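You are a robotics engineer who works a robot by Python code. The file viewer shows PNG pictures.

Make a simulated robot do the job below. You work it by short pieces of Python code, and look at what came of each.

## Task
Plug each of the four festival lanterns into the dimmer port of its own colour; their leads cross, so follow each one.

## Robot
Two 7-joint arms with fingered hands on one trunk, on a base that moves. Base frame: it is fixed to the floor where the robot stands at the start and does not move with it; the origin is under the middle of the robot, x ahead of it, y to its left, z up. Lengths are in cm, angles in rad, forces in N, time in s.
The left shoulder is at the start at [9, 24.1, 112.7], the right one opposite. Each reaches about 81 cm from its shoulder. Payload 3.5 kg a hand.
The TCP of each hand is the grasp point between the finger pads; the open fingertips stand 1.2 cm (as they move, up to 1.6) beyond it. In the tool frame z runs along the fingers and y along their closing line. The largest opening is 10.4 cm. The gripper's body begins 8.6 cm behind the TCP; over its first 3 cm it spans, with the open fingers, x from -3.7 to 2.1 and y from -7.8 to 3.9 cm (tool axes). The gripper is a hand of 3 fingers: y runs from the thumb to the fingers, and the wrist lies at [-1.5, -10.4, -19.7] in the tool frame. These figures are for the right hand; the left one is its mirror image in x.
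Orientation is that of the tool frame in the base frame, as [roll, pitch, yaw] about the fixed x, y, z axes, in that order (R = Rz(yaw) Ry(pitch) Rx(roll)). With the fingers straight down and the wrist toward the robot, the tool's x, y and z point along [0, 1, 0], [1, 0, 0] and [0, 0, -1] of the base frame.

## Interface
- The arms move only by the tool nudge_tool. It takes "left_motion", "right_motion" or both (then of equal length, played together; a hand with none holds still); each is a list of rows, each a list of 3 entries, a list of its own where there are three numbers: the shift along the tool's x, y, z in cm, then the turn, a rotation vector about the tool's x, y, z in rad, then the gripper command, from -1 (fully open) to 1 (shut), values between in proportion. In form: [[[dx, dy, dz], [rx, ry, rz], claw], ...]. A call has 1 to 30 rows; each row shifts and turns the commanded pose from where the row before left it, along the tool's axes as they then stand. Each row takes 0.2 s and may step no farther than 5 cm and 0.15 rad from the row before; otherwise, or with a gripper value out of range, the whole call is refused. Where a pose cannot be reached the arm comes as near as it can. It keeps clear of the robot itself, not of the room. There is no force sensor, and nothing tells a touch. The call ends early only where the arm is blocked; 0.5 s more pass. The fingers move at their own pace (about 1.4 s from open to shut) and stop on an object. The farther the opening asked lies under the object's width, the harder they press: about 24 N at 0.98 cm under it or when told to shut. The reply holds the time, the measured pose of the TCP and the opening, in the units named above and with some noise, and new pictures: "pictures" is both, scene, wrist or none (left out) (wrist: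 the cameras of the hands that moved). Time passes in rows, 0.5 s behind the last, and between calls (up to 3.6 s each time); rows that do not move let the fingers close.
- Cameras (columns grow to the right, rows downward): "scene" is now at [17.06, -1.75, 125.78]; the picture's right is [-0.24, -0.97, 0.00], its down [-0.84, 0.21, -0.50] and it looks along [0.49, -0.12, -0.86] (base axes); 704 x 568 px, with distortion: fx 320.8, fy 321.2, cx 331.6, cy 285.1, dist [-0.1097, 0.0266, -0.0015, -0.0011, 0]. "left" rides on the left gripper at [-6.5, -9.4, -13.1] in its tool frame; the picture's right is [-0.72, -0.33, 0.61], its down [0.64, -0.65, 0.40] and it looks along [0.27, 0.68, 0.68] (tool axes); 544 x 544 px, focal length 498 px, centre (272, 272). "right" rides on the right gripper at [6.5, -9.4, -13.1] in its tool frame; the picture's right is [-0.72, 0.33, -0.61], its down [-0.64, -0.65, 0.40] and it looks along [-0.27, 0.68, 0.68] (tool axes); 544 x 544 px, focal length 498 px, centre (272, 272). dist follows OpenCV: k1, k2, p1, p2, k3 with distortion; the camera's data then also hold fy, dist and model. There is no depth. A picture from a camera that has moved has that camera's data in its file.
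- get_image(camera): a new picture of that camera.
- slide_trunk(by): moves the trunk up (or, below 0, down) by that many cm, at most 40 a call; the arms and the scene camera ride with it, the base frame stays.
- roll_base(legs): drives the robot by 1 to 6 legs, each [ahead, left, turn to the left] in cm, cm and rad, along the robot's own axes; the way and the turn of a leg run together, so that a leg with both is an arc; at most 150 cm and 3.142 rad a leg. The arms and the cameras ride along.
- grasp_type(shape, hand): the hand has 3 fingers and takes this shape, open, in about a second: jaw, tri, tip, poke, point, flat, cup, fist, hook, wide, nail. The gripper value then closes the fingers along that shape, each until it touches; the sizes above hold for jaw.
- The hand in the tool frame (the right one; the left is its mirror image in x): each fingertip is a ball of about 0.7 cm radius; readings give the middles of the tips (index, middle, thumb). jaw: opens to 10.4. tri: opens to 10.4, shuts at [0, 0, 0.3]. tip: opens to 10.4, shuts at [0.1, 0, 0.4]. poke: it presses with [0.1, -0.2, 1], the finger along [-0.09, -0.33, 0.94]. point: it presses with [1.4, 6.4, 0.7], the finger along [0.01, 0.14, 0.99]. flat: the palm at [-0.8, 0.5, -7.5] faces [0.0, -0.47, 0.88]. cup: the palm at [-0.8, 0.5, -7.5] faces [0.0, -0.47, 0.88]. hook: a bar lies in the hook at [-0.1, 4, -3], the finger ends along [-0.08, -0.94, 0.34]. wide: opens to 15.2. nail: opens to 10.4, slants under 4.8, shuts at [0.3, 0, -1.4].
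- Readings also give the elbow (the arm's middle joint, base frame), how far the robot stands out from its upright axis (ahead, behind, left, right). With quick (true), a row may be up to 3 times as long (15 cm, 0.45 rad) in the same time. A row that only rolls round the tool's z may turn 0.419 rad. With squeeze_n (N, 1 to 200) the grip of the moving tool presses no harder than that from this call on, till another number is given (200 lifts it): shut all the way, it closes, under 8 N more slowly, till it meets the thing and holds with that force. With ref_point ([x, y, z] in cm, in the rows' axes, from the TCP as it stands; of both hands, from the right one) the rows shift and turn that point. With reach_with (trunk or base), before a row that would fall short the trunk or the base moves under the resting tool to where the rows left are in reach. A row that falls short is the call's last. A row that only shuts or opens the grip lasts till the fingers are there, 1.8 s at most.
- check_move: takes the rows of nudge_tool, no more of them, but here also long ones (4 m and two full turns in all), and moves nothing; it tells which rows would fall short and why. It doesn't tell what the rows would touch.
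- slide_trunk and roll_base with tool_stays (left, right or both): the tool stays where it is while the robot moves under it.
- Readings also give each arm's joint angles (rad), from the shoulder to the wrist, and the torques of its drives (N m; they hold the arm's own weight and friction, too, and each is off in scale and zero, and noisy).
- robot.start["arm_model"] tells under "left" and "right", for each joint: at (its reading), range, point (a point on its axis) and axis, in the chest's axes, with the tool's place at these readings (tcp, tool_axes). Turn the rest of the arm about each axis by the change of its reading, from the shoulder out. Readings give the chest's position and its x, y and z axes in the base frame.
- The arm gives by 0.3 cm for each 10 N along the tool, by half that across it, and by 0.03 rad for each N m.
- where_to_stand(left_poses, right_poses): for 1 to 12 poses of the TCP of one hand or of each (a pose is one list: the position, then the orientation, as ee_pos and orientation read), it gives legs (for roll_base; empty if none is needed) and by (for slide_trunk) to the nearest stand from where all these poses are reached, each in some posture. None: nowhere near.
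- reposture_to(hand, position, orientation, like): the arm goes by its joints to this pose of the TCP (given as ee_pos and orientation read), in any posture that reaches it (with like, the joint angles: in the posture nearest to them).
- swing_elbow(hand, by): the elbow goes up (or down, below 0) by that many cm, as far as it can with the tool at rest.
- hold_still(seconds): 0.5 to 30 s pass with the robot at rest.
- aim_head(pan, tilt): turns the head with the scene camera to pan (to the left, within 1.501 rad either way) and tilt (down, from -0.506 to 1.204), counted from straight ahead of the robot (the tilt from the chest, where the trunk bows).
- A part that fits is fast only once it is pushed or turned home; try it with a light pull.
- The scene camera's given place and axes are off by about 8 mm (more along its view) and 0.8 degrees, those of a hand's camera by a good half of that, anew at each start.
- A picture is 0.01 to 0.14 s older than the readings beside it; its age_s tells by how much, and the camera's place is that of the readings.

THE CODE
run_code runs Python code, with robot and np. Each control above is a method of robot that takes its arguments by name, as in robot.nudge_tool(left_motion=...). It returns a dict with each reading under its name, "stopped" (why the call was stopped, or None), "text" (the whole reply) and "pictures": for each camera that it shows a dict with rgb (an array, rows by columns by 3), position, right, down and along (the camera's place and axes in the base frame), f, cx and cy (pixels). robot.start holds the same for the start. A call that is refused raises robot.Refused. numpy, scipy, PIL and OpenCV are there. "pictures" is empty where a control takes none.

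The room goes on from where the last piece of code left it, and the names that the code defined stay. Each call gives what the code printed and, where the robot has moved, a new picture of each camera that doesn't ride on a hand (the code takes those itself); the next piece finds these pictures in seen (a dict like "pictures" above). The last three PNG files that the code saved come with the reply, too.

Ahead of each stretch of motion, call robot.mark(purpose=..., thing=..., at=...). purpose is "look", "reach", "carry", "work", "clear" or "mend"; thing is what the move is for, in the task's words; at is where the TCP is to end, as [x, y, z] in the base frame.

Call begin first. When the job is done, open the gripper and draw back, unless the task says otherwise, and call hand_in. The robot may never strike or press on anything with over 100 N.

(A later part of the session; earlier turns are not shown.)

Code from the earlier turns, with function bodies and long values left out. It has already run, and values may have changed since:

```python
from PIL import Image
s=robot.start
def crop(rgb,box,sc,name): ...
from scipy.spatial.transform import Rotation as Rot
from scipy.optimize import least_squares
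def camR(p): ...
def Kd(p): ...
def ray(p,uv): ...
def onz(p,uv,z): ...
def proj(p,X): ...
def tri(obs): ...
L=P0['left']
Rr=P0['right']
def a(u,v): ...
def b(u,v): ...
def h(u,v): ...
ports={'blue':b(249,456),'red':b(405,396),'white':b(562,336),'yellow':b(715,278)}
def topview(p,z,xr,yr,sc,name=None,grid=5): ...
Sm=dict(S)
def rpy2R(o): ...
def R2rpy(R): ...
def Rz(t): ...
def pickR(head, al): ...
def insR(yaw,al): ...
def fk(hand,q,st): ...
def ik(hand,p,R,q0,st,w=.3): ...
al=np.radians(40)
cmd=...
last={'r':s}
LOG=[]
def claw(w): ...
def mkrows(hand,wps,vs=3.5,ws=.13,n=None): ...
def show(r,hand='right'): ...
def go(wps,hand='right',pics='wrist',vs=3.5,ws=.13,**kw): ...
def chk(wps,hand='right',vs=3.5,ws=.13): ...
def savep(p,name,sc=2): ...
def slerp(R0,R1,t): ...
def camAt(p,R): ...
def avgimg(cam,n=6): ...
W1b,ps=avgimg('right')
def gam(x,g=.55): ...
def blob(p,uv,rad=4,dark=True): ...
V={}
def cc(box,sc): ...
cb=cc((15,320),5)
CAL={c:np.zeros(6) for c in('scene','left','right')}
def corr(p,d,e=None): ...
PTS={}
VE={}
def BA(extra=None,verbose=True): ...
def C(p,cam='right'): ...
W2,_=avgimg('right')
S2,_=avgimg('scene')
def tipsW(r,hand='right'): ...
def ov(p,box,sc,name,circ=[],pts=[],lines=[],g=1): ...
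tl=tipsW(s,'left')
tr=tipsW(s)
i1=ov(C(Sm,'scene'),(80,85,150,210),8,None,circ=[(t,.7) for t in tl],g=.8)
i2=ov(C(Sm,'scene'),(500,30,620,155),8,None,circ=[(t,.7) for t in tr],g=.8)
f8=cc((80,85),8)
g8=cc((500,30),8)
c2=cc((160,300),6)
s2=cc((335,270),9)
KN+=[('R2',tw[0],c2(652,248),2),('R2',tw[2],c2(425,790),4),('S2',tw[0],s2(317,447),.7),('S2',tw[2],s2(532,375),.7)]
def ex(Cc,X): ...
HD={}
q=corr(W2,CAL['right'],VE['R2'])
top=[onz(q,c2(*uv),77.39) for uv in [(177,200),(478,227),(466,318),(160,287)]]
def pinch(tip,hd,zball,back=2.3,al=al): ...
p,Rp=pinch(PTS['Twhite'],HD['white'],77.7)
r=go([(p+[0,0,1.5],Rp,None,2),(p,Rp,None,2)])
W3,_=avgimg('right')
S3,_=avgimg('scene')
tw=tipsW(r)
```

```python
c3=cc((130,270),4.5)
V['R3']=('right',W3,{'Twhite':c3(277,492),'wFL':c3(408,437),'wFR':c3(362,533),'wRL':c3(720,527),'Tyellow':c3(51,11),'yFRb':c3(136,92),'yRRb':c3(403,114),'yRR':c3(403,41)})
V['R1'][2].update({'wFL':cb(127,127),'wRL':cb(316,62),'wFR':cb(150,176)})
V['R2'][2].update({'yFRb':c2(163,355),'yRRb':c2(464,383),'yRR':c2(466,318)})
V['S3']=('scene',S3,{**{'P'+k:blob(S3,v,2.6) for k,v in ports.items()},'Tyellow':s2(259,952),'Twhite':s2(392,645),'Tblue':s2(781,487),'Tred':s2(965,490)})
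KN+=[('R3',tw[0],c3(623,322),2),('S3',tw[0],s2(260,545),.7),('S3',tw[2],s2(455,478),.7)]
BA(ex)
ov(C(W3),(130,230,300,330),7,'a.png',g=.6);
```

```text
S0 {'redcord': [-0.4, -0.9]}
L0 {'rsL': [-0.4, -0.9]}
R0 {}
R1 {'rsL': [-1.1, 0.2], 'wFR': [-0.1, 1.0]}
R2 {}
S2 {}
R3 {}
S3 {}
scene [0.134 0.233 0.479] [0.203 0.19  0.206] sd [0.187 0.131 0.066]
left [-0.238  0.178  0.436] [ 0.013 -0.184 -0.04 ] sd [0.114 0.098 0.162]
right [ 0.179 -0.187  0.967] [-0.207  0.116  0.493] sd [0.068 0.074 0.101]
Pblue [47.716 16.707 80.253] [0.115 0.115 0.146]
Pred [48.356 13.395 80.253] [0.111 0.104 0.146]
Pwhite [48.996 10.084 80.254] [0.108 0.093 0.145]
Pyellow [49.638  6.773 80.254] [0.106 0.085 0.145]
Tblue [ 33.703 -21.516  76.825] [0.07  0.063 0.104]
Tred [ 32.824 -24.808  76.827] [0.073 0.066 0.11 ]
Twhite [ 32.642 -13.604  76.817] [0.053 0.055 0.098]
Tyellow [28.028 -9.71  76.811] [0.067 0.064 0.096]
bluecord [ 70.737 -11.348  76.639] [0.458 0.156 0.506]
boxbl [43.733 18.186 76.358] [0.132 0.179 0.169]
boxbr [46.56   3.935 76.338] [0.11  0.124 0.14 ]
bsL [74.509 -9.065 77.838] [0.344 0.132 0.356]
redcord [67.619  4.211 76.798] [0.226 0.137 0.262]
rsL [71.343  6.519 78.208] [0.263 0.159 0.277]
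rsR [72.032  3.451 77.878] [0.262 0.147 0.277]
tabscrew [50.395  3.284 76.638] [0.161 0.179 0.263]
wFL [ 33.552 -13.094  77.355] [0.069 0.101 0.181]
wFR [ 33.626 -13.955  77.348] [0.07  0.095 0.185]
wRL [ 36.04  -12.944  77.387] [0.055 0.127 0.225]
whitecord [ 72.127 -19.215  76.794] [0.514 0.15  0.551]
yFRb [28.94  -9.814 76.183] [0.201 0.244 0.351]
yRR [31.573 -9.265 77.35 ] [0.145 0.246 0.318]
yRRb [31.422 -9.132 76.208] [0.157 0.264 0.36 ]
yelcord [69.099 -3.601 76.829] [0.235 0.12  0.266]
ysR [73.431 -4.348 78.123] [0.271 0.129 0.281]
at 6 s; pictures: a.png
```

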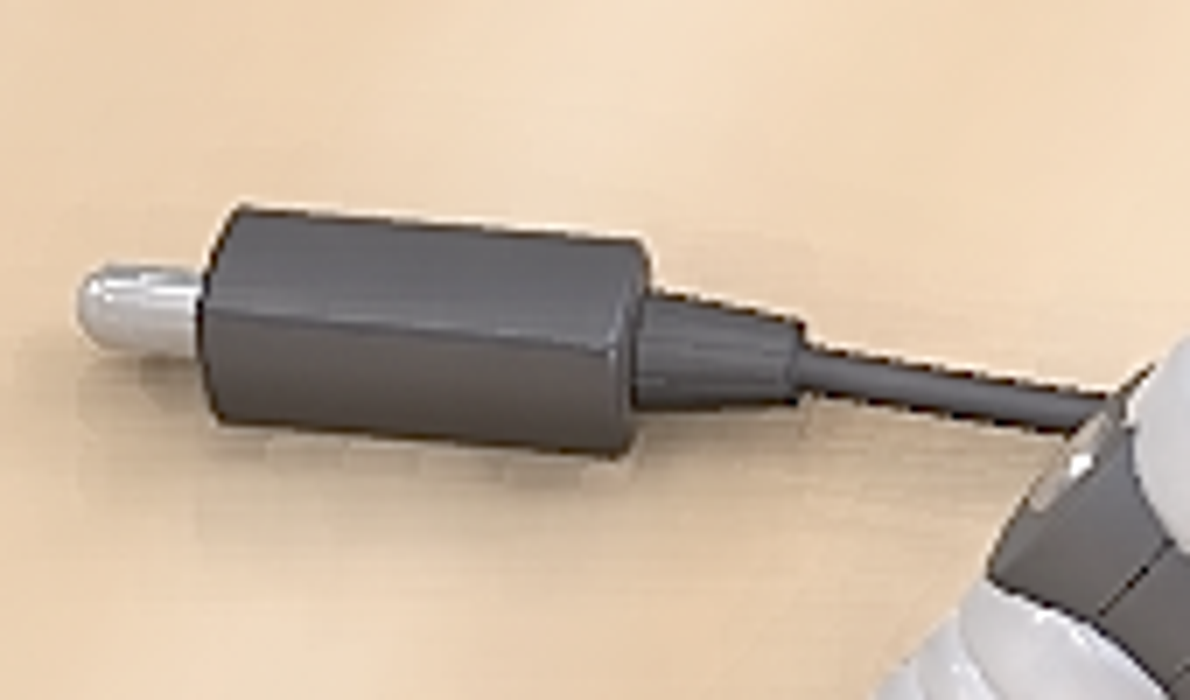

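```python
r=go([(cmd['right'][0]+[0.05,0.08,-.62],None,None,2)])
print(tipsW(r))
W4,_=avgimg('right',3);tw=tipsW(r)
ov(C(W4),(130,270,370,510),4.5,'a.png',circ=[(tw[0],.7),(tw[2],.7)],pts=[PTS['Twhite'],PTS['wFL'],PTS['wRL']],g=.8);
```

```text
t 7.1 stopped None pos [ 35.13 -13.52  77.18] err [-0.118 -0.182 -0.168] rot err [ 0.     0.002 -0.001]
 w 2.05 tips [[0.01, 1.85, 0.39], [-0.94, -0.4, -4.61], [0.01, -1.9, 0.29]] elbow [26.5, -38.11, 92.32] chest [6.97, 0.06, 113.24]
 q [0.831, 0.557, -0.85, 1.517, 1.726, -1.688, -0.668] tau [10.68, 2.11, 3.64, 3.03, 0.59, 0.05, 0.13]
[[ 34.744 -11.692  76.889]
 [ 38.838 -13.665  80.1  ]
 [ 35.067 -15.429  76.964]]
at 7 s; pictures: scene, a.png
```

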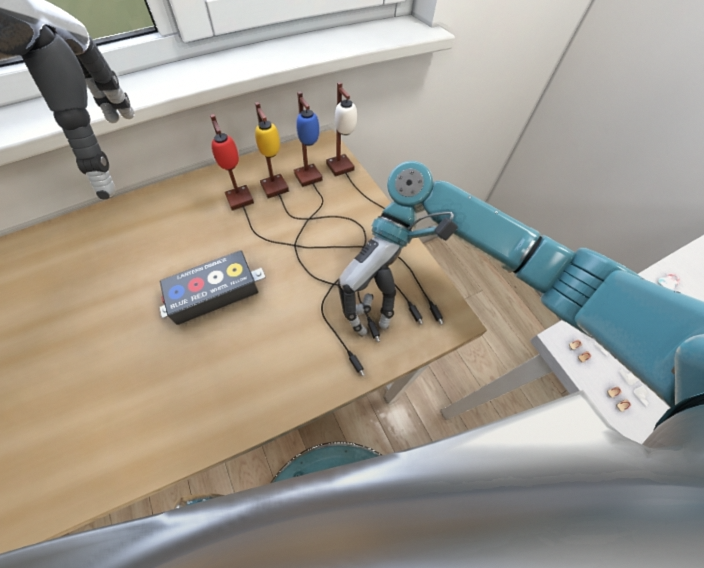

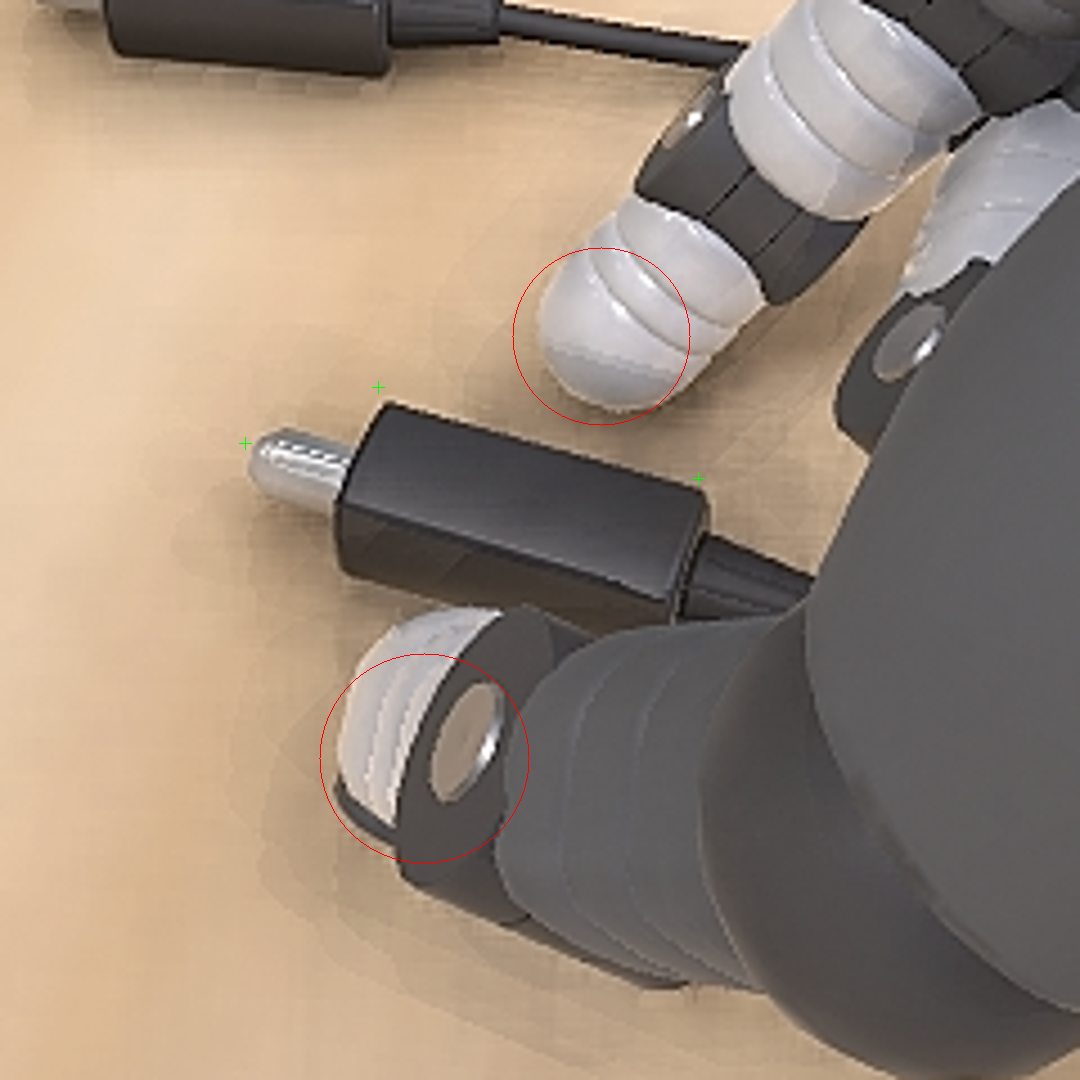

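```python
Rc0=camR(Rr);Rt0=rpy2R([np.pi,0,np.pi/2])
Rtc=np.array([[-.7192,.3269,-.6131],[-.6409,-.6529,.4038],[-.2682,.6834,.6791]]).T
U,_,Vt=np.linalg.svd(Rtc);Rtc=U@Vt
def tcpof(p):
    R=camR(p)@Rtc.T;return np.array(p['position'])-R@np.array([6.5,-9.4,-13.1]),R
for nm,p,rr in [('0',Rr,s),('1',W1b,LOG[0]),('2',W2,LOG[1]),('3',W3,LOG[2]),('4',W4,LOG[3])]:
    t,R=tcpof(p);print(nm,t,rr['right_ee_pos'],fk('right',rr['right_joint angles'],rr)[0],tcpof(rr['pictures']['right'])[0] if 'right' in rr['pictures'] else '',Rot.from_matrix(R@rpy2R(rr['right_orientation']).T).as_rotvec())
print(cmd['right'][0])
print(robot.get_image(camera='right')['text'])
```

```text
0 [ 41.9  -31.06 109.71] [41.99, -31.07, 109.64] [ 41.987 -31.017 109.536] [ 41.9  -31.06 109.71] [0.002 0.002 0.001]
1 [ 38.868 -23.947  96.892] [39.06, -23.95, 96.71] [ 38.919 -24.017  96.937] [ 38.868 -23.947  96.892] [ 0.002 -0.002  0.001]
2 [ 34.686 -13.701  83.063] [34.71, -13.78, 83.06] [ 34.595 -13.805  83.057] [ 34.686 -13.701  83.063] [ 0.001 -0.001 -0.003]
3 [ 35.054 -13.385  77.857] [35.08, -13.53, 77.95] [ 35.106 -13.466  77.887] [ 35.054 -13.385  77.857] [-0.002  0.001 -0.001]
4 [ 35.236 -13.28   77.221] [35.13, -13.52, 77.18] [ 35.201 -13.314  77.321] [ 35.236 -13.28   77.221] [-0.    -0.001 -0.002]
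[ 35.248 -13.338  77.348]
taken
at 7 s; pictures: none, as the robot has not moved
```

```python
r=go([(None,None,1.,1)],squeeze_n=12)
W5,_=avgimg('right',3)
ov(C(W5),(130,270,370,510),4.5,'a.png',g=.8);
```

```text
t 7.8 stopped None pos [ 35.12 -13.51  77.2 ] err [-0.128 -0.172 -0.148] rot err [ 0.     0.002 -0.001]
 w 0.18 tips [[0.12, 0.98, 0.53], [-0.94, -0.4, -4.61], [0.06, -1.31, 0.4]] elbow [26.5, -38.11, 92.32] chest [6.97, 0.06, 113.24]
 q [0.831, 0.557, -0.85, 1.517, 1.726, -1.688, -0.667] tau [10.55, 2.93, 3.88, 3.23, 0.52, -0.09, 0.15]
at 8 s; pictures: scene, a.png
```

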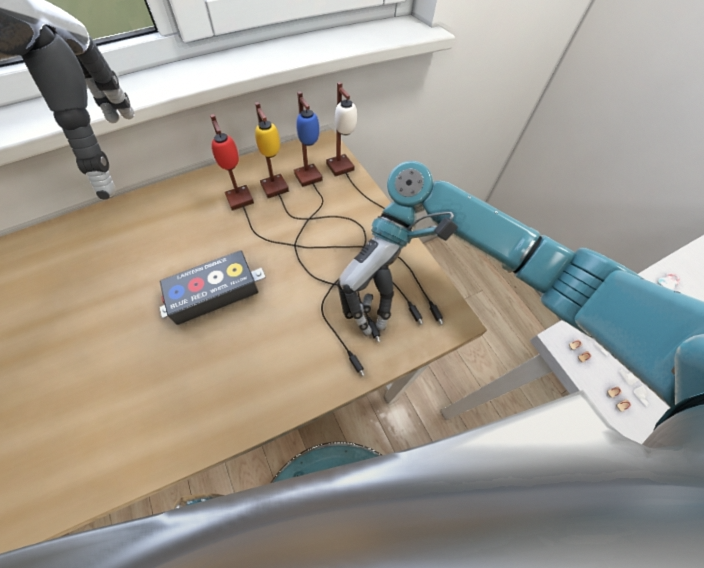

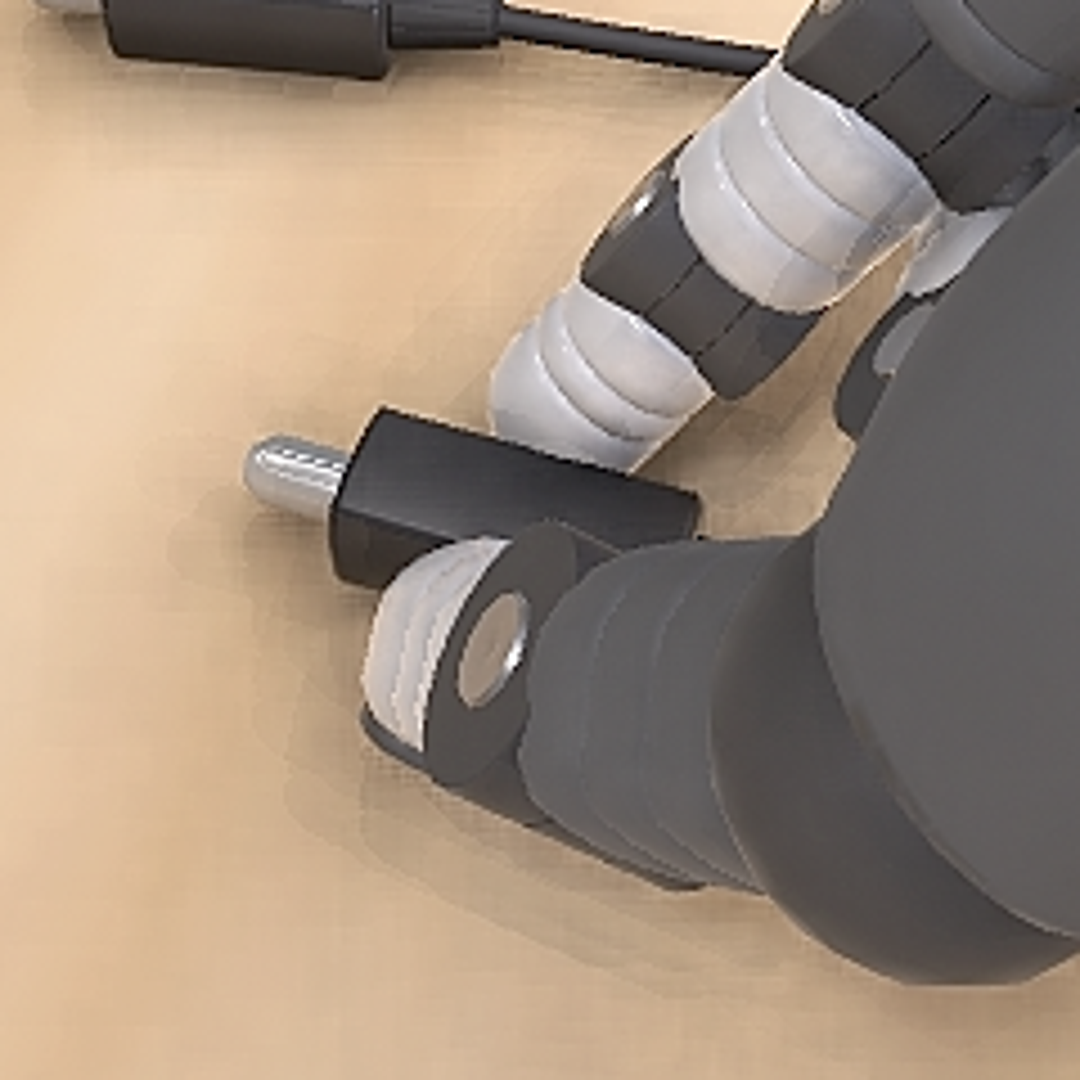

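```python
robot.mark(purpose='carry',thing="white lantern's plug",at=[49,10,84])
r=go([(cmd['right'][0]+[0,0,1.6],None,None,2),(cmd['right'][0]+[1,0.5,4],None,None,2)])
W6,_=avgimg('right',3)
ov(C(W6),(130,270,370,510),4.5,'a.png',g=.8);
```

```text
t 9.1 stopped None pos [ 36.14 -12.83  81.41] err [-0.108  0.008  0.062] rot err [0.    0.002 0.001]
 w 0.7 tips [[0.17, 0.79, 0.41], [-0.93, -0.23, -5.76], [0.02, -1.33, 0.22]] elbow [27.54, -38.2, 93.63] chest [6.98, 0.06, 113.24]
 q [0.892, 0.552, -0.822, 1.567, 1.773, -1.733, -0.569] tau [11.18, 2.81, 4.65, 3.45, 0.87, 0.01, 0.23]
at 9 s; pictures: scene, a.png
```

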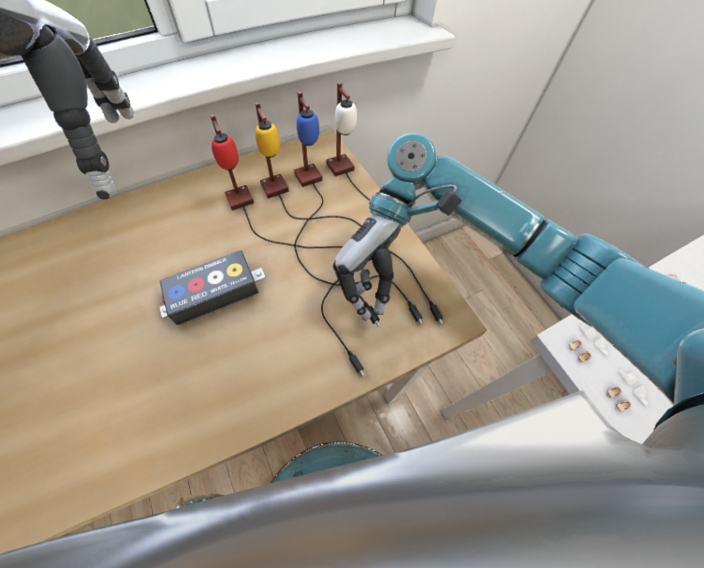

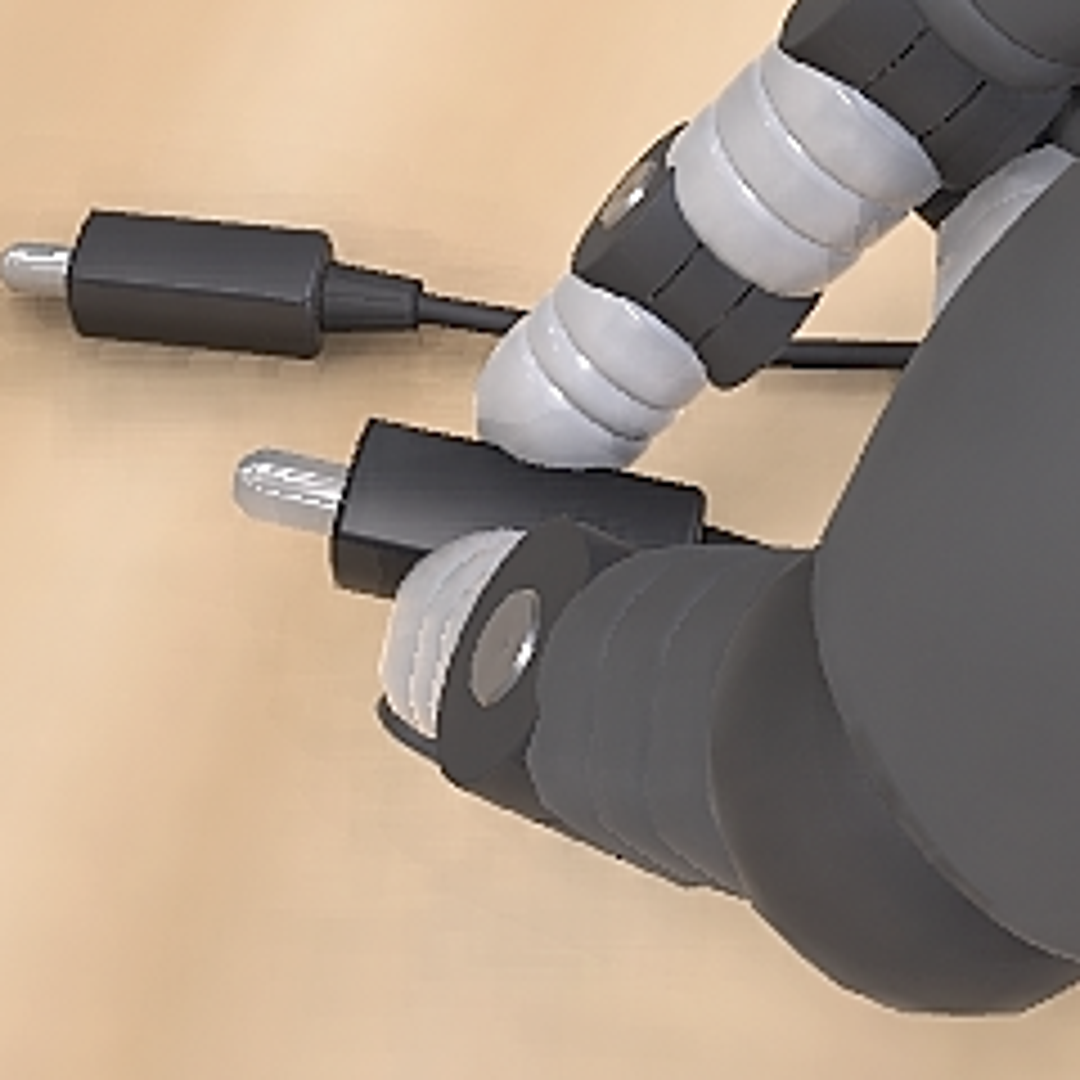

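```python
Rtl=np.array([[-.7198,-.3261,.6129],[.6399,-.6538,.4037],[.2691,.6829,.6792]]).T
U,_,Vt=np.linalg.svd(Rtl);Rtl=U@Vt
tgt=np.array([48.7,11.7,81.8]);ql0=np.array(s['left_joint angles']);st=last['r']
def leftpose(az,el,D,uv,roll):
    los=np.array([np.cos(el)*np.cos(az),np.cos(el)*np.sin(az),-np.sin(el)]);cp=tgt-D*los
    v=np.array([(uv[0]-272)/497.6,(uv[1]-272)/497.6,1]);v/=np.linalg.norm(v)
    rt=np.cross(los,[0,0,1.]);rt/=np.linalg.norm(rt);dn=np.cross(los,rt)
    A=np.array([rt,dn,los]).T@Rz(roll)
    r2=np.array([1.,0,0])-v*v[0];r2/=np.linalg.norm(r2);B=np.array([r2,np.cross(v,r2),v]).T
    R=A@B.T@Rtl.T;return cp-R@np.array([-6.5,-9.4,-13.1]),R,cp
for az in (-35,-50):
 for uv in [(420,200),(420,330)]:
  for roll in (-20,0,20,40,60):
    p,R,cp=leftpose(np.radians(az),np.radians(20),27,uv,np.radians(roll))
    q,e=ik('left',p,R,ql0,st);pts=fk('left',q,st)[2]
    T=p+np.array(s['left_fingertips'])@R.T
    print(az,uv,roll,'cam',cp.round(0),'p',p.round(1),'tips',T[[0,2]].round(0).tolist(),'wr',pts[5].round(0),'elb',pts[3].round(0),'rot',round(np.linalg.norm(Rot.from_matrix(R@cmd['left'][1].T).as_rotvec()),2),q.round(1),round(e,2))
```

```text
-35 (420, 200) -20 cam [28. 26. 91.] p [39.4 20.8 79.2] tips [[45.0, 21.0, 80.0], [34.0, 20.0, 79.0]] wr [26. 36. 88.] elb [ 3. 50. 98.] rot 0.97 [-0.3  1.  -0.2  2.2  0.9 -0.1  1. ] 0.03
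-35 (420, 200) 0 cam [28. 26. 91.] p [41.  22.4 80.3] tips [[46.0, 22.0, 82.0], [35.0, 22.0, 78.0]] wr [27. 37. 91.] elb [ 13.  54. 108.] rot 0.77 [ 0.9  1.4 -1.5  2.2 -1.1 -0.4  2.9] 0.1
-35 (420, 200) 20 cam [28. 26. 91.] p [42.5 23.4 82. ] tips [[47.0, 21.0, 84.0], [37.0, 25.0, 79.0]] wr [28. 36. 93.] elb [  6.  52. 101.] rot 0.68 [-0.3  1.2 -0.1  2.3  0.6 -0.2  0.7] 0.03
-35 (420, 200) 40 cam [28. 26. 91.] p [43.7 23.8 84.1] tips [[48.0, 21.0, 87.0], [39.0, 26.0, 81.0]] wr [29. 35. 96.] elb [ 13.  54. 109.] rot 0.76 [ 1.   1.5 -1.5  2.3 -0.6 -0.4  1.8] 0.06
-35 (420, 200) 60 cam [28. 26. 91.] p [44.4 23.4 86.5] tips [[48.0, 19.0, 89.0], [41.0, 27.0, 84.0]] wr [29. 34. 98.] elb [ 13.  54. 110.] rot 0.96 [ 1.1  1.5 -1.5  2.4 -0.4 -0.4  1.3] 0.04
-35 (420, 330) -20 cam [28. 26. 91.] p [42.2 21.  82.7] tips [[48.0, 22.0, 85.0], [37.0, 20.0, 81.0]] wr [26. 36. 87.] elb [ 3. 48. 96.] rot 1.1 [-0.3  1.  -0.2  2.1  0.7  0.1  0.9] 0.02
-35 (420, 330) 0 cam [28. 26. 91.] p [43.1 21.3 84.1] tips [[48.0, 21.0, 87.0], [38.0, 21.0, 81.0]] wr [28. 36. 90.] elb [  6.  51. 100.] rot 0.96 [-0.2  1.1 -0.3  2.2 -1.5 -0.1  3. ] 0.67
-35 (420, 330) 20 cam [28. 26. 91.] p [43.6 21.1 85.7] tips [[48.0, 19.0, 89.0], [39.0, 23.0, 82.0]] wr [29. 36. 92.] elb [ 14.  54. 109.] rot 0.93 [ 1.2  1.4 -1.8  2.2 -1.5 -0.5  2.9] 0.08
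-35 (420, 330) 40 cam [28. 26. 91.] p [43.8 20.5 87.2] tips [[47.0, 17.0, 91.0], [41.0, 23.0, 83.0]] wr [30. 36. 95.] elb [ 13.  54. 109.] rot 1.01 [ 1.   1.5 -1.5  2.3  1.7  0.3 -0.6] 0.08
-35 (420, 330) 60 cam [28. 26. 91.] p [43.7 19.4 88.5] tips [[46.0, 15.0, 91.0], [42.0, 24.0, 85.0]] wr [30. 34. 98.] elb [ 13.  54. 109.] rot 1.19 [ 0.8  1.5 -1.2  2.4 -0.8 -0.2  1.6] 0.11
-50 (420, 200) -20 cam [32. 31. 91.] p [42.1 22.9 79.2] tips [[48.0, 22.0, 80.0], [36.0, 23.0, 79.0]] wr [33. 41. 88.] elb [ 16.  53. 107.] rot 0.98 [ 1.1  1.4 -1.8  1.9  0.6  0.3  1.5] 0.03
-50 (420, 200) 0 cam [32. 31. 91.] p [44.  24.  80.3] tips [[49.0, 22.0, 82.0], [39.0, 25.0, 78.0]] wr [34. 41. 91.] elb [ 16.  53. 108.] rot 0.85 [ 1.2  1.4 -1.8  1.9  0.5  0.3  1.3] 0.03
-50 (420, 200) 20 cam [32. 31. 91.] p [45.7 24.6 82. ] tips [[50.0, 21.0, 84.0], [41.0, 27.0, 79.0]] wr [35. 41. 93.] elb [ 16.  53. 109.] rot 0.84 [ 1.3  1.4 -1.8  2.   0.4  0.2  1.2] 0.03
-50 (420, 200) 40 cam [32. 31. 91.] p [47.  24.7 84.1] tips [[50.0, 20.0, 87.0], [44.0, 28.0, 81.0]] wr [36. 40. 96.] elb [10. 37. 86.] rot 0.96 [ 0.1  0.4  0.3  2.   1.3 -1.2 -0.8] 0.02
-50 (420, 200) 60 cam [32. 31. 91.] p [47.6 24.1 86.5] tips [[50.0, 19.0, 89.0], [45.0, 29.0, 84.0]] wr [35. 38. 99.] elb [ 13.  54. 107.] rot 1.17 [ 0.6  1.4 -0.8  2.2  1.7 -0.1 -0.9] 0.17
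-50 (420, 330) -20 cam [32. 31. 91.] p [44.9 22.4 82.7] tips [[50.0, 22.0, 85.0], [39.0, 22.0, 81.0]] wr [33. 41. 87.] elb [ 15.  53. 105.] rot 1.12 [ 0.8  1.3 -1.5  1.9  0.8  0.5  1.2] 0.02
-50 (420, 330) 0 cam [32. 31. 91.] p [45.7 22.4 84.1] tips [[50.0, 21.0, 87.0], [41.0, 24.0, 81.0]] wr [35. 41. 90.] elb [ 16.  53. 106.] rot 1.05 [ 1.   1.3 -1.5  1.9  0.6  0.5  1.1] 0.02
-50 (420, 330) 20 cam [32. 31. 91.] p [46.2 22.1 85.7] tips [[50.0, 19.0, 89.0], [43.0, 25.0, 82.0]] wr [36. 41. 92.] elb [ 16.  53. 107.] rot 1.08 [ 1.1  1.4 -1.5  1.9  0.5  0.4  1. ] 0.02
-50 (420, 330) 40 cam [32. 31. 91.] p [46.3 21.4 87.2] tips [[48.0, 17.0, 91.0], [44.0, 25.0, 83.0]] wr [36. 40. 95.] elb [ 16.  53. 109.] rot 1.21 [ 1.2  1.4 -1.6  2.   0.3  0.4  0.8] 0.02
-50 (420, 330) 60 cam [32. 31. 91.] p [45.9 20.4 88.5] tips [[46.0, 15.0, 91.0], [45.0, 25.0, 85.0]] wr [36. 38. 98.] elb [ 16.  53. 110.] rot 1.41 [ 1.4  1.4 -1.7  2.1  0.1  0.3  0.7] 0.02
at 9 s; pictures: none, as the robot has not moved
```

```python
pL,RL,cp=leftpose(np.radians(-46),np.radians(21),31,(425,200),np.radians(32))
print(pL,cp,pL+np.array(s['left_fingertips'])@RL.T)
chk([([45,24,97],slerp(cmd['left'][1],RL,.6),None),(pL,RL,None)],hand='left')
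camL={'position':cp,'right':RL@Rtl[:,0],'down':RL@Rtl[:,1],'along':RL@Rtl[:,2],'f':497.6,'cx':272,'cy':272}
for k in ('blue','red','white','yellow'): print(k,proj(camL,[PTS['P'+k],PTS['P'+k]+[0,0,6]]).round())
Ri=insR(np.radians(15),al)
pw=PTS['Pwhite']+[0,0,2.3+2.5]-Ri@np.array([.1,-.27,.3]);print(pw)
R0=cmd['right'][1]
chk([([42,-6,85.5],slerp(R0,Ri,.45),None),([46.5,3,86.5],slerp(R0,Ri,.85),None),(pw,Ri,None),(pw-[0,0,3.5],Ri,None)])
print(proj(camAt(pw,Ri),[PTS['P'+k] for k in ('blue','red','white','yellow')]),camAt(pw,Ri)['position'])
```

```text
[43.15  27.306 84.957] [28.596 32.518 92.909] [[47.03  23.778 87.5  ]
 [48.197 24.904 87.128]
 [38.971 30.233 82.049]]
9 every row is in reach
left fingertips at the last pose, as now bent (base frame): [[47.0, 23.8, 87.6], [48.2, 25.0, 87.3], [38.9, 30.3, 82.1]]
blue [[407. 275.]
 [348. 185.]]
red [[428. 238.]
 [375. 152.]]
white [[446. 205.]
 [398. 123.]]
yellow [[463. 177.]
 [418.  98.]]
[48.767 10.301 85.323]
15 every row is in reach
right fingertips at the last pose, as now bent (base frame): [[48.7, 11.1, 81.3], [45.1, 9.0, 86.2], [49.3, 9.1, 81.6]]
[[208.053 237.355]
 [173.927 282.051]
 [130.542 338.885]
 [ 73.581 413.558]] [37.47  -2.457 88.764]
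at 9 s; pictures: scene
```

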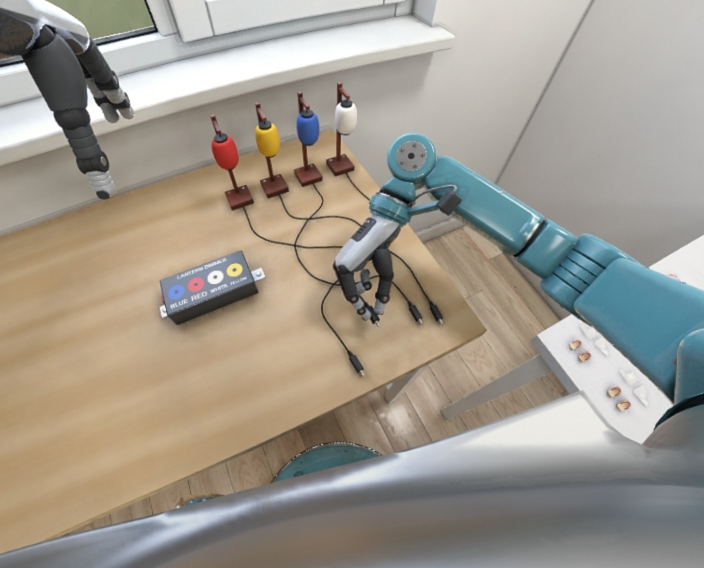

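```python
robot.mark(purpose='look',thing='dimmer ports',at=pL.tolist())
r=go([([45,24,97],slerp(cmd['left'][1],RL,.6),None),(pL,RL,None)],hand='left')
L1,_=avgimg('left');rL1=r;savep(L1,'left.png')
```

```text
t 12.1 stopped None pos [43.01 27.39 85.16] err [-0.14   0.084  0.203] rot err [-0.002  0.005  0.005]
 w 10.36 tips [[-0.59, 5.79, 0.31], [1.06, 5.88, 0.5], [0.0, -5.87, 0.17]] elbow [11.86, 53.99, 113.5] chest [7.12, 0.11, 113.15]
 q [-0.037, 1.658, -0.435, 2.166, 0.845, 0.18, 0.52] tau [4.38, 8.91, 4.54, 1.47, 0.26, 0.71, 0.09]
at 12 s; pictures: scene, left.png
```

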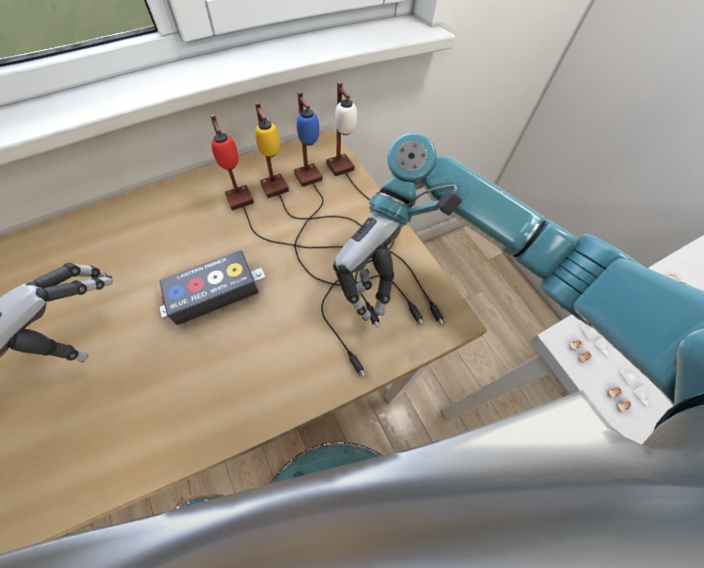

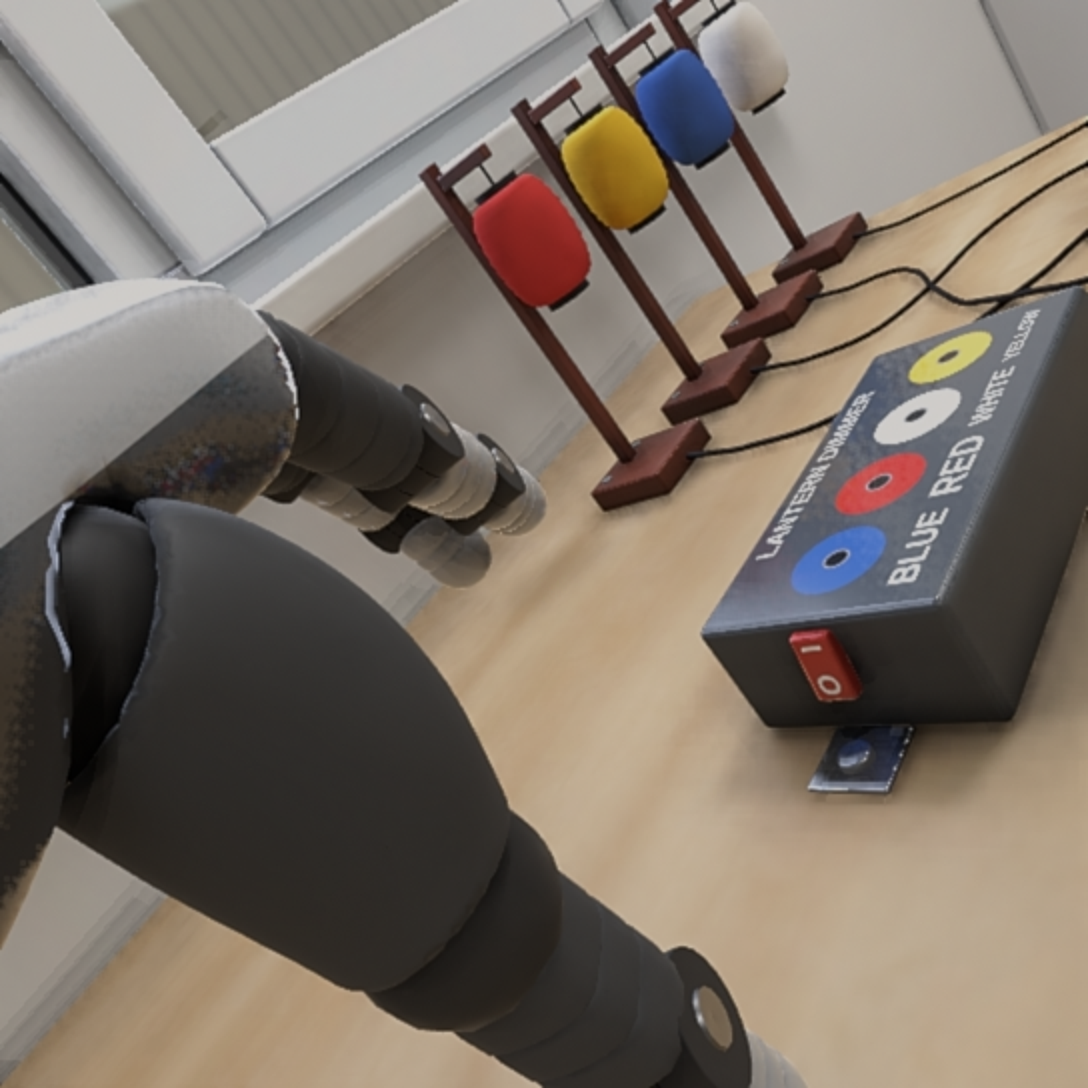

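```python
pw=PTS['Pwhite']+[0.3,-0.8,2.3+1.6]-Ri@np.array([.1,-.27,.3]);print(pw)
robot.mark(purpose='carry',thing="white lantern's plug",at=pw.tolist())
r=go([([42.5,-6,84.5],slerp(R0,Ri,.45),None),([47.5,3,85.2],slerp(R0,Ri,.88),None),(pw,Ri,None,3)],vs=2.5,squeeze_n=16)
W7,_=avgimg('right');L2,_=avgimg('left');S7,_=avgimg('scene');r7=r
savep(W7,'right.png');savep(L2,'left.png')
```

```text
[49.067  9.501 84.423]
t 15.6 stopped None pos [48.83  9.61 84.37] err [-0.237  0.109 -0.053] rot err [0.001 0.001 0.002]
 w 0.63 tips [[0.18, 0.78, 0.46], [-0.88, -0.25, -5.83], [-0.11, -1.22, 0.2]] elbow [28.31, -28.81, 90.01] chest [7.14, 0.1, 113.11]
 q [0.843, 0.246, -1.072, 1.918, 0.501, -0.946, -0.848] tau [9.76, -1.51, 4.11, 4.47, -0.01, 0.8, 0.2]
at 16 s; pictures: scene, right.png, left.png
```

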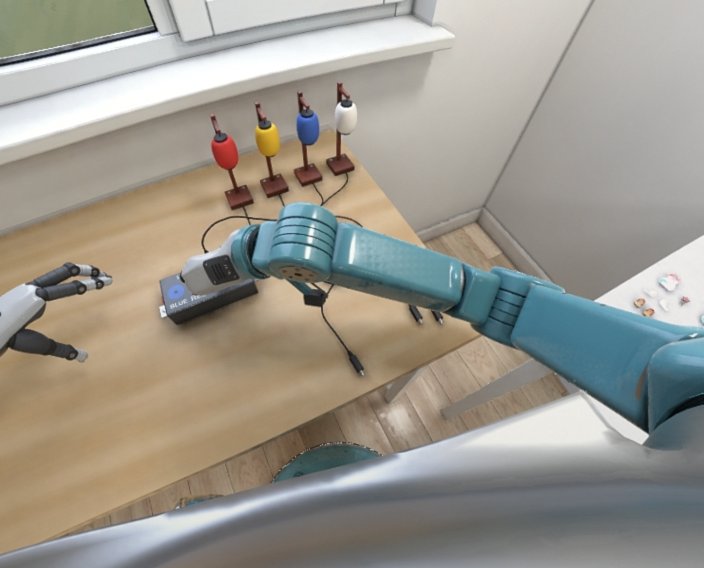

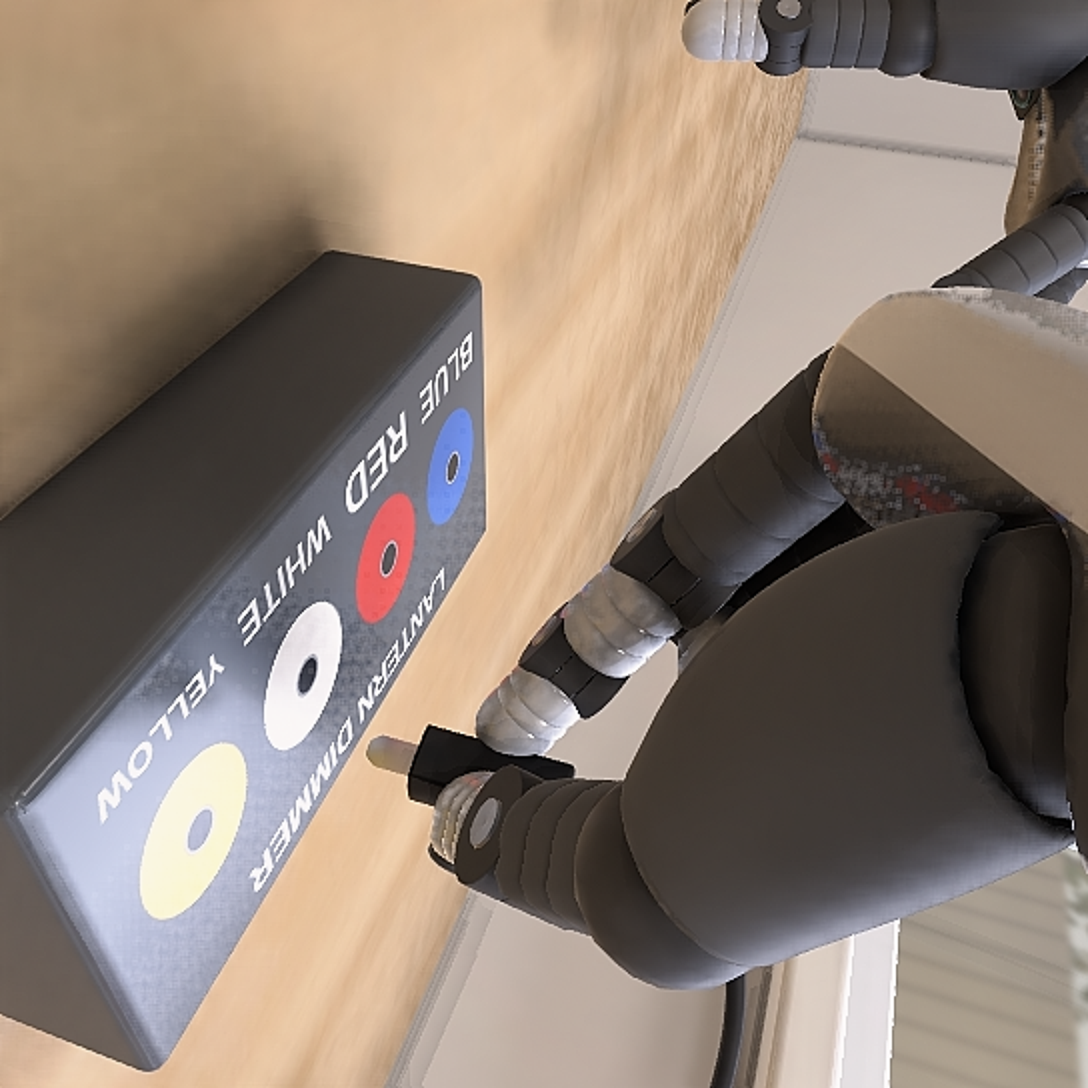

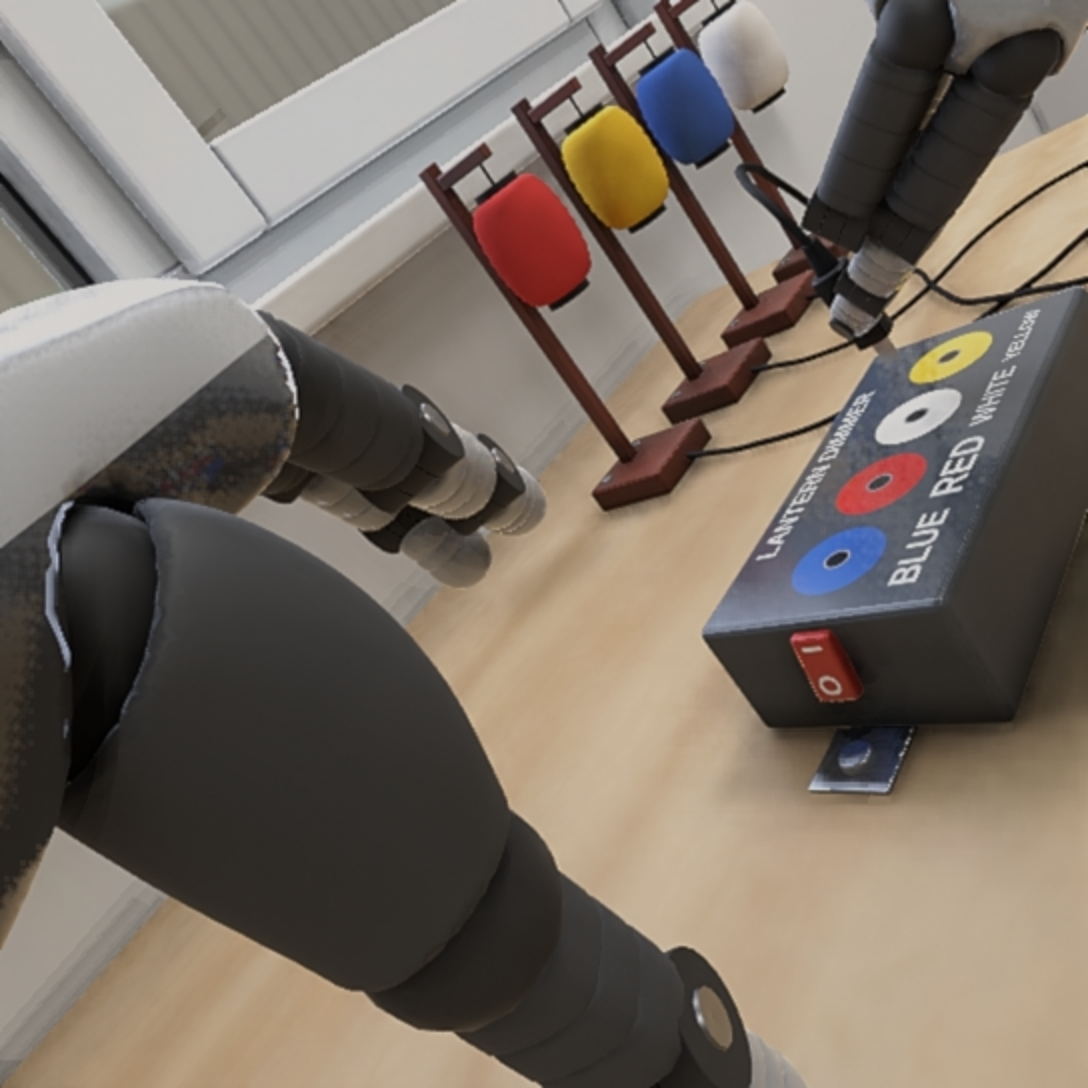

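```python
from scipy.ndimage import map_coordinates, gaussian_filter
def samp(img,P): return np.stack([map_coordinates(img[...,c],[P[...,1],P[...,0]],order=1,mode='nearest') for c in range(3)],-1)
def disc(p,X,rad=1.37,sh=(0,0),srch=(7,3,2)):
    img=gaussian_filter(p['rgb'].astype(float),(.6,.6,0));th=np.linspace(0,2*np.pi,60,endpoint=False)
    sh=np.array(sh,float);dr=0
    P0_=proj(p,X+rad*np.c_[np.cos(th),np.sin(th),0*th]);c0=proj(p,X)[0]
    T=np.roll(P0_,-1,0)-np.roll(P0_,1,0);N=np.c_[T[:,1],-T[:,0]];N/=np.linalg.norm(N,axis=1)[:,None];N*=np.sign(((P0_-c0)*N).sum(1))[:,None]
    k=((P0_-c0)*N).sum(1)
    for sr in srch:
        P=P0_+sh+dr*(P0_-c0);t=np.arange(-sr,sr+.01,.2)
        I=samp(img,P[:,None]+t[None,:,None]*N[:,None]);g=np.linalg.norm(I[:,4:]-I[:,:-4],axis=2)
        d=t[2:-2][g.argmax(1)]+N@sh+dr*k
        r=least_squares(lambda x:np.r_[N@x[:2]+x[2]*k-d,x[2]*30],np.r_[sh,dr],loss='cauchy',f_scale=.4);sh=r.x[:2];dr=r.x[2]
    return tuple(c0+sh),dr,np.mean(np.abs(r.fun)<.6)
PN=('blue','red','white','yellow')
def discs(p,cam,guess=None):
    q=C(p,cam);o={}
    for k in PN:
        sh=(0,0) if guess is None or k not in guess else np.array(guess[k])-proj(q,PTS['P'+k])[0]
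        uv,dr,ok=disc(q,PTS['P'+k],sh=sh,srch=(3,2,2) if guess else (7,3,2));print(cam,k,np.round(uv,2),round(dr,3),round(ok,2));o['P'+k]=uv
    return o
V['R7']=('right',W7,{**discs(W7,'right',{'blue':h(453,466),'red':h(389,559),'white':h(307,676),'yellow':h(199,831)}),'boxbl':h(331,251)})
gl={'blue':h(837,558),'red':h(880,483),'white':h(918,416),'yellow':h(951,357)}
V['L1']=('left',L1,{**discs(L1,'left',gl),'boxbl':h(1011,719),'redcord':h(692,456),'yelcord':h(754,370),'bluecord':h(812,298),'whitecord':h(858,235)})
V['L2']=('left',L2,{**discs(L2,'left',gl),'boxbl':h(1012,719),'redcord':h(692,456),'yelcord':h(754,370)})
V['R1'][2].update(discs(W1b,'right',{k:V['R1'][2]['P'+k] for k in PN}))
import inspect
ov(W7,(120,290,320,430),6,'a.png',g=.55);ov(L2,(360,70,500,230),7,'b.png',g=.55);
```

```text
right blue [225.12 232.94] -0.025 0.98
right red [193.12 278.6 ] -0.029 0.97
right white [152.29 337.2 ] -0.029 0.98
right yellow [ 98.36 414.16] -0.035 0.93
left blue [418.11 279.25] 0.021 0.87
left red [439.29 241.19] 0.017 0.92
left white [457.68 207.59] 0.017 0.92
left yellow [474.28 178.14] 0.013 0.98
left blue [418.39 279.62] 0.013 0.85
left red [439.56 241.32] 0.017 0.84
left white [458.16 207.63] 0.014 0.85
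left yellow [474.43 178.21] 0.012 0.92
right blue [117.44  10.58] -0.012 1.0
right red [135.11  34.17] -0.012 1.0
right white [153.4  58.7] 0.001 1.0
right yellow [172.26  83.94] -0.01 0.98
at 16 s; pictures: a.png, b.png
```

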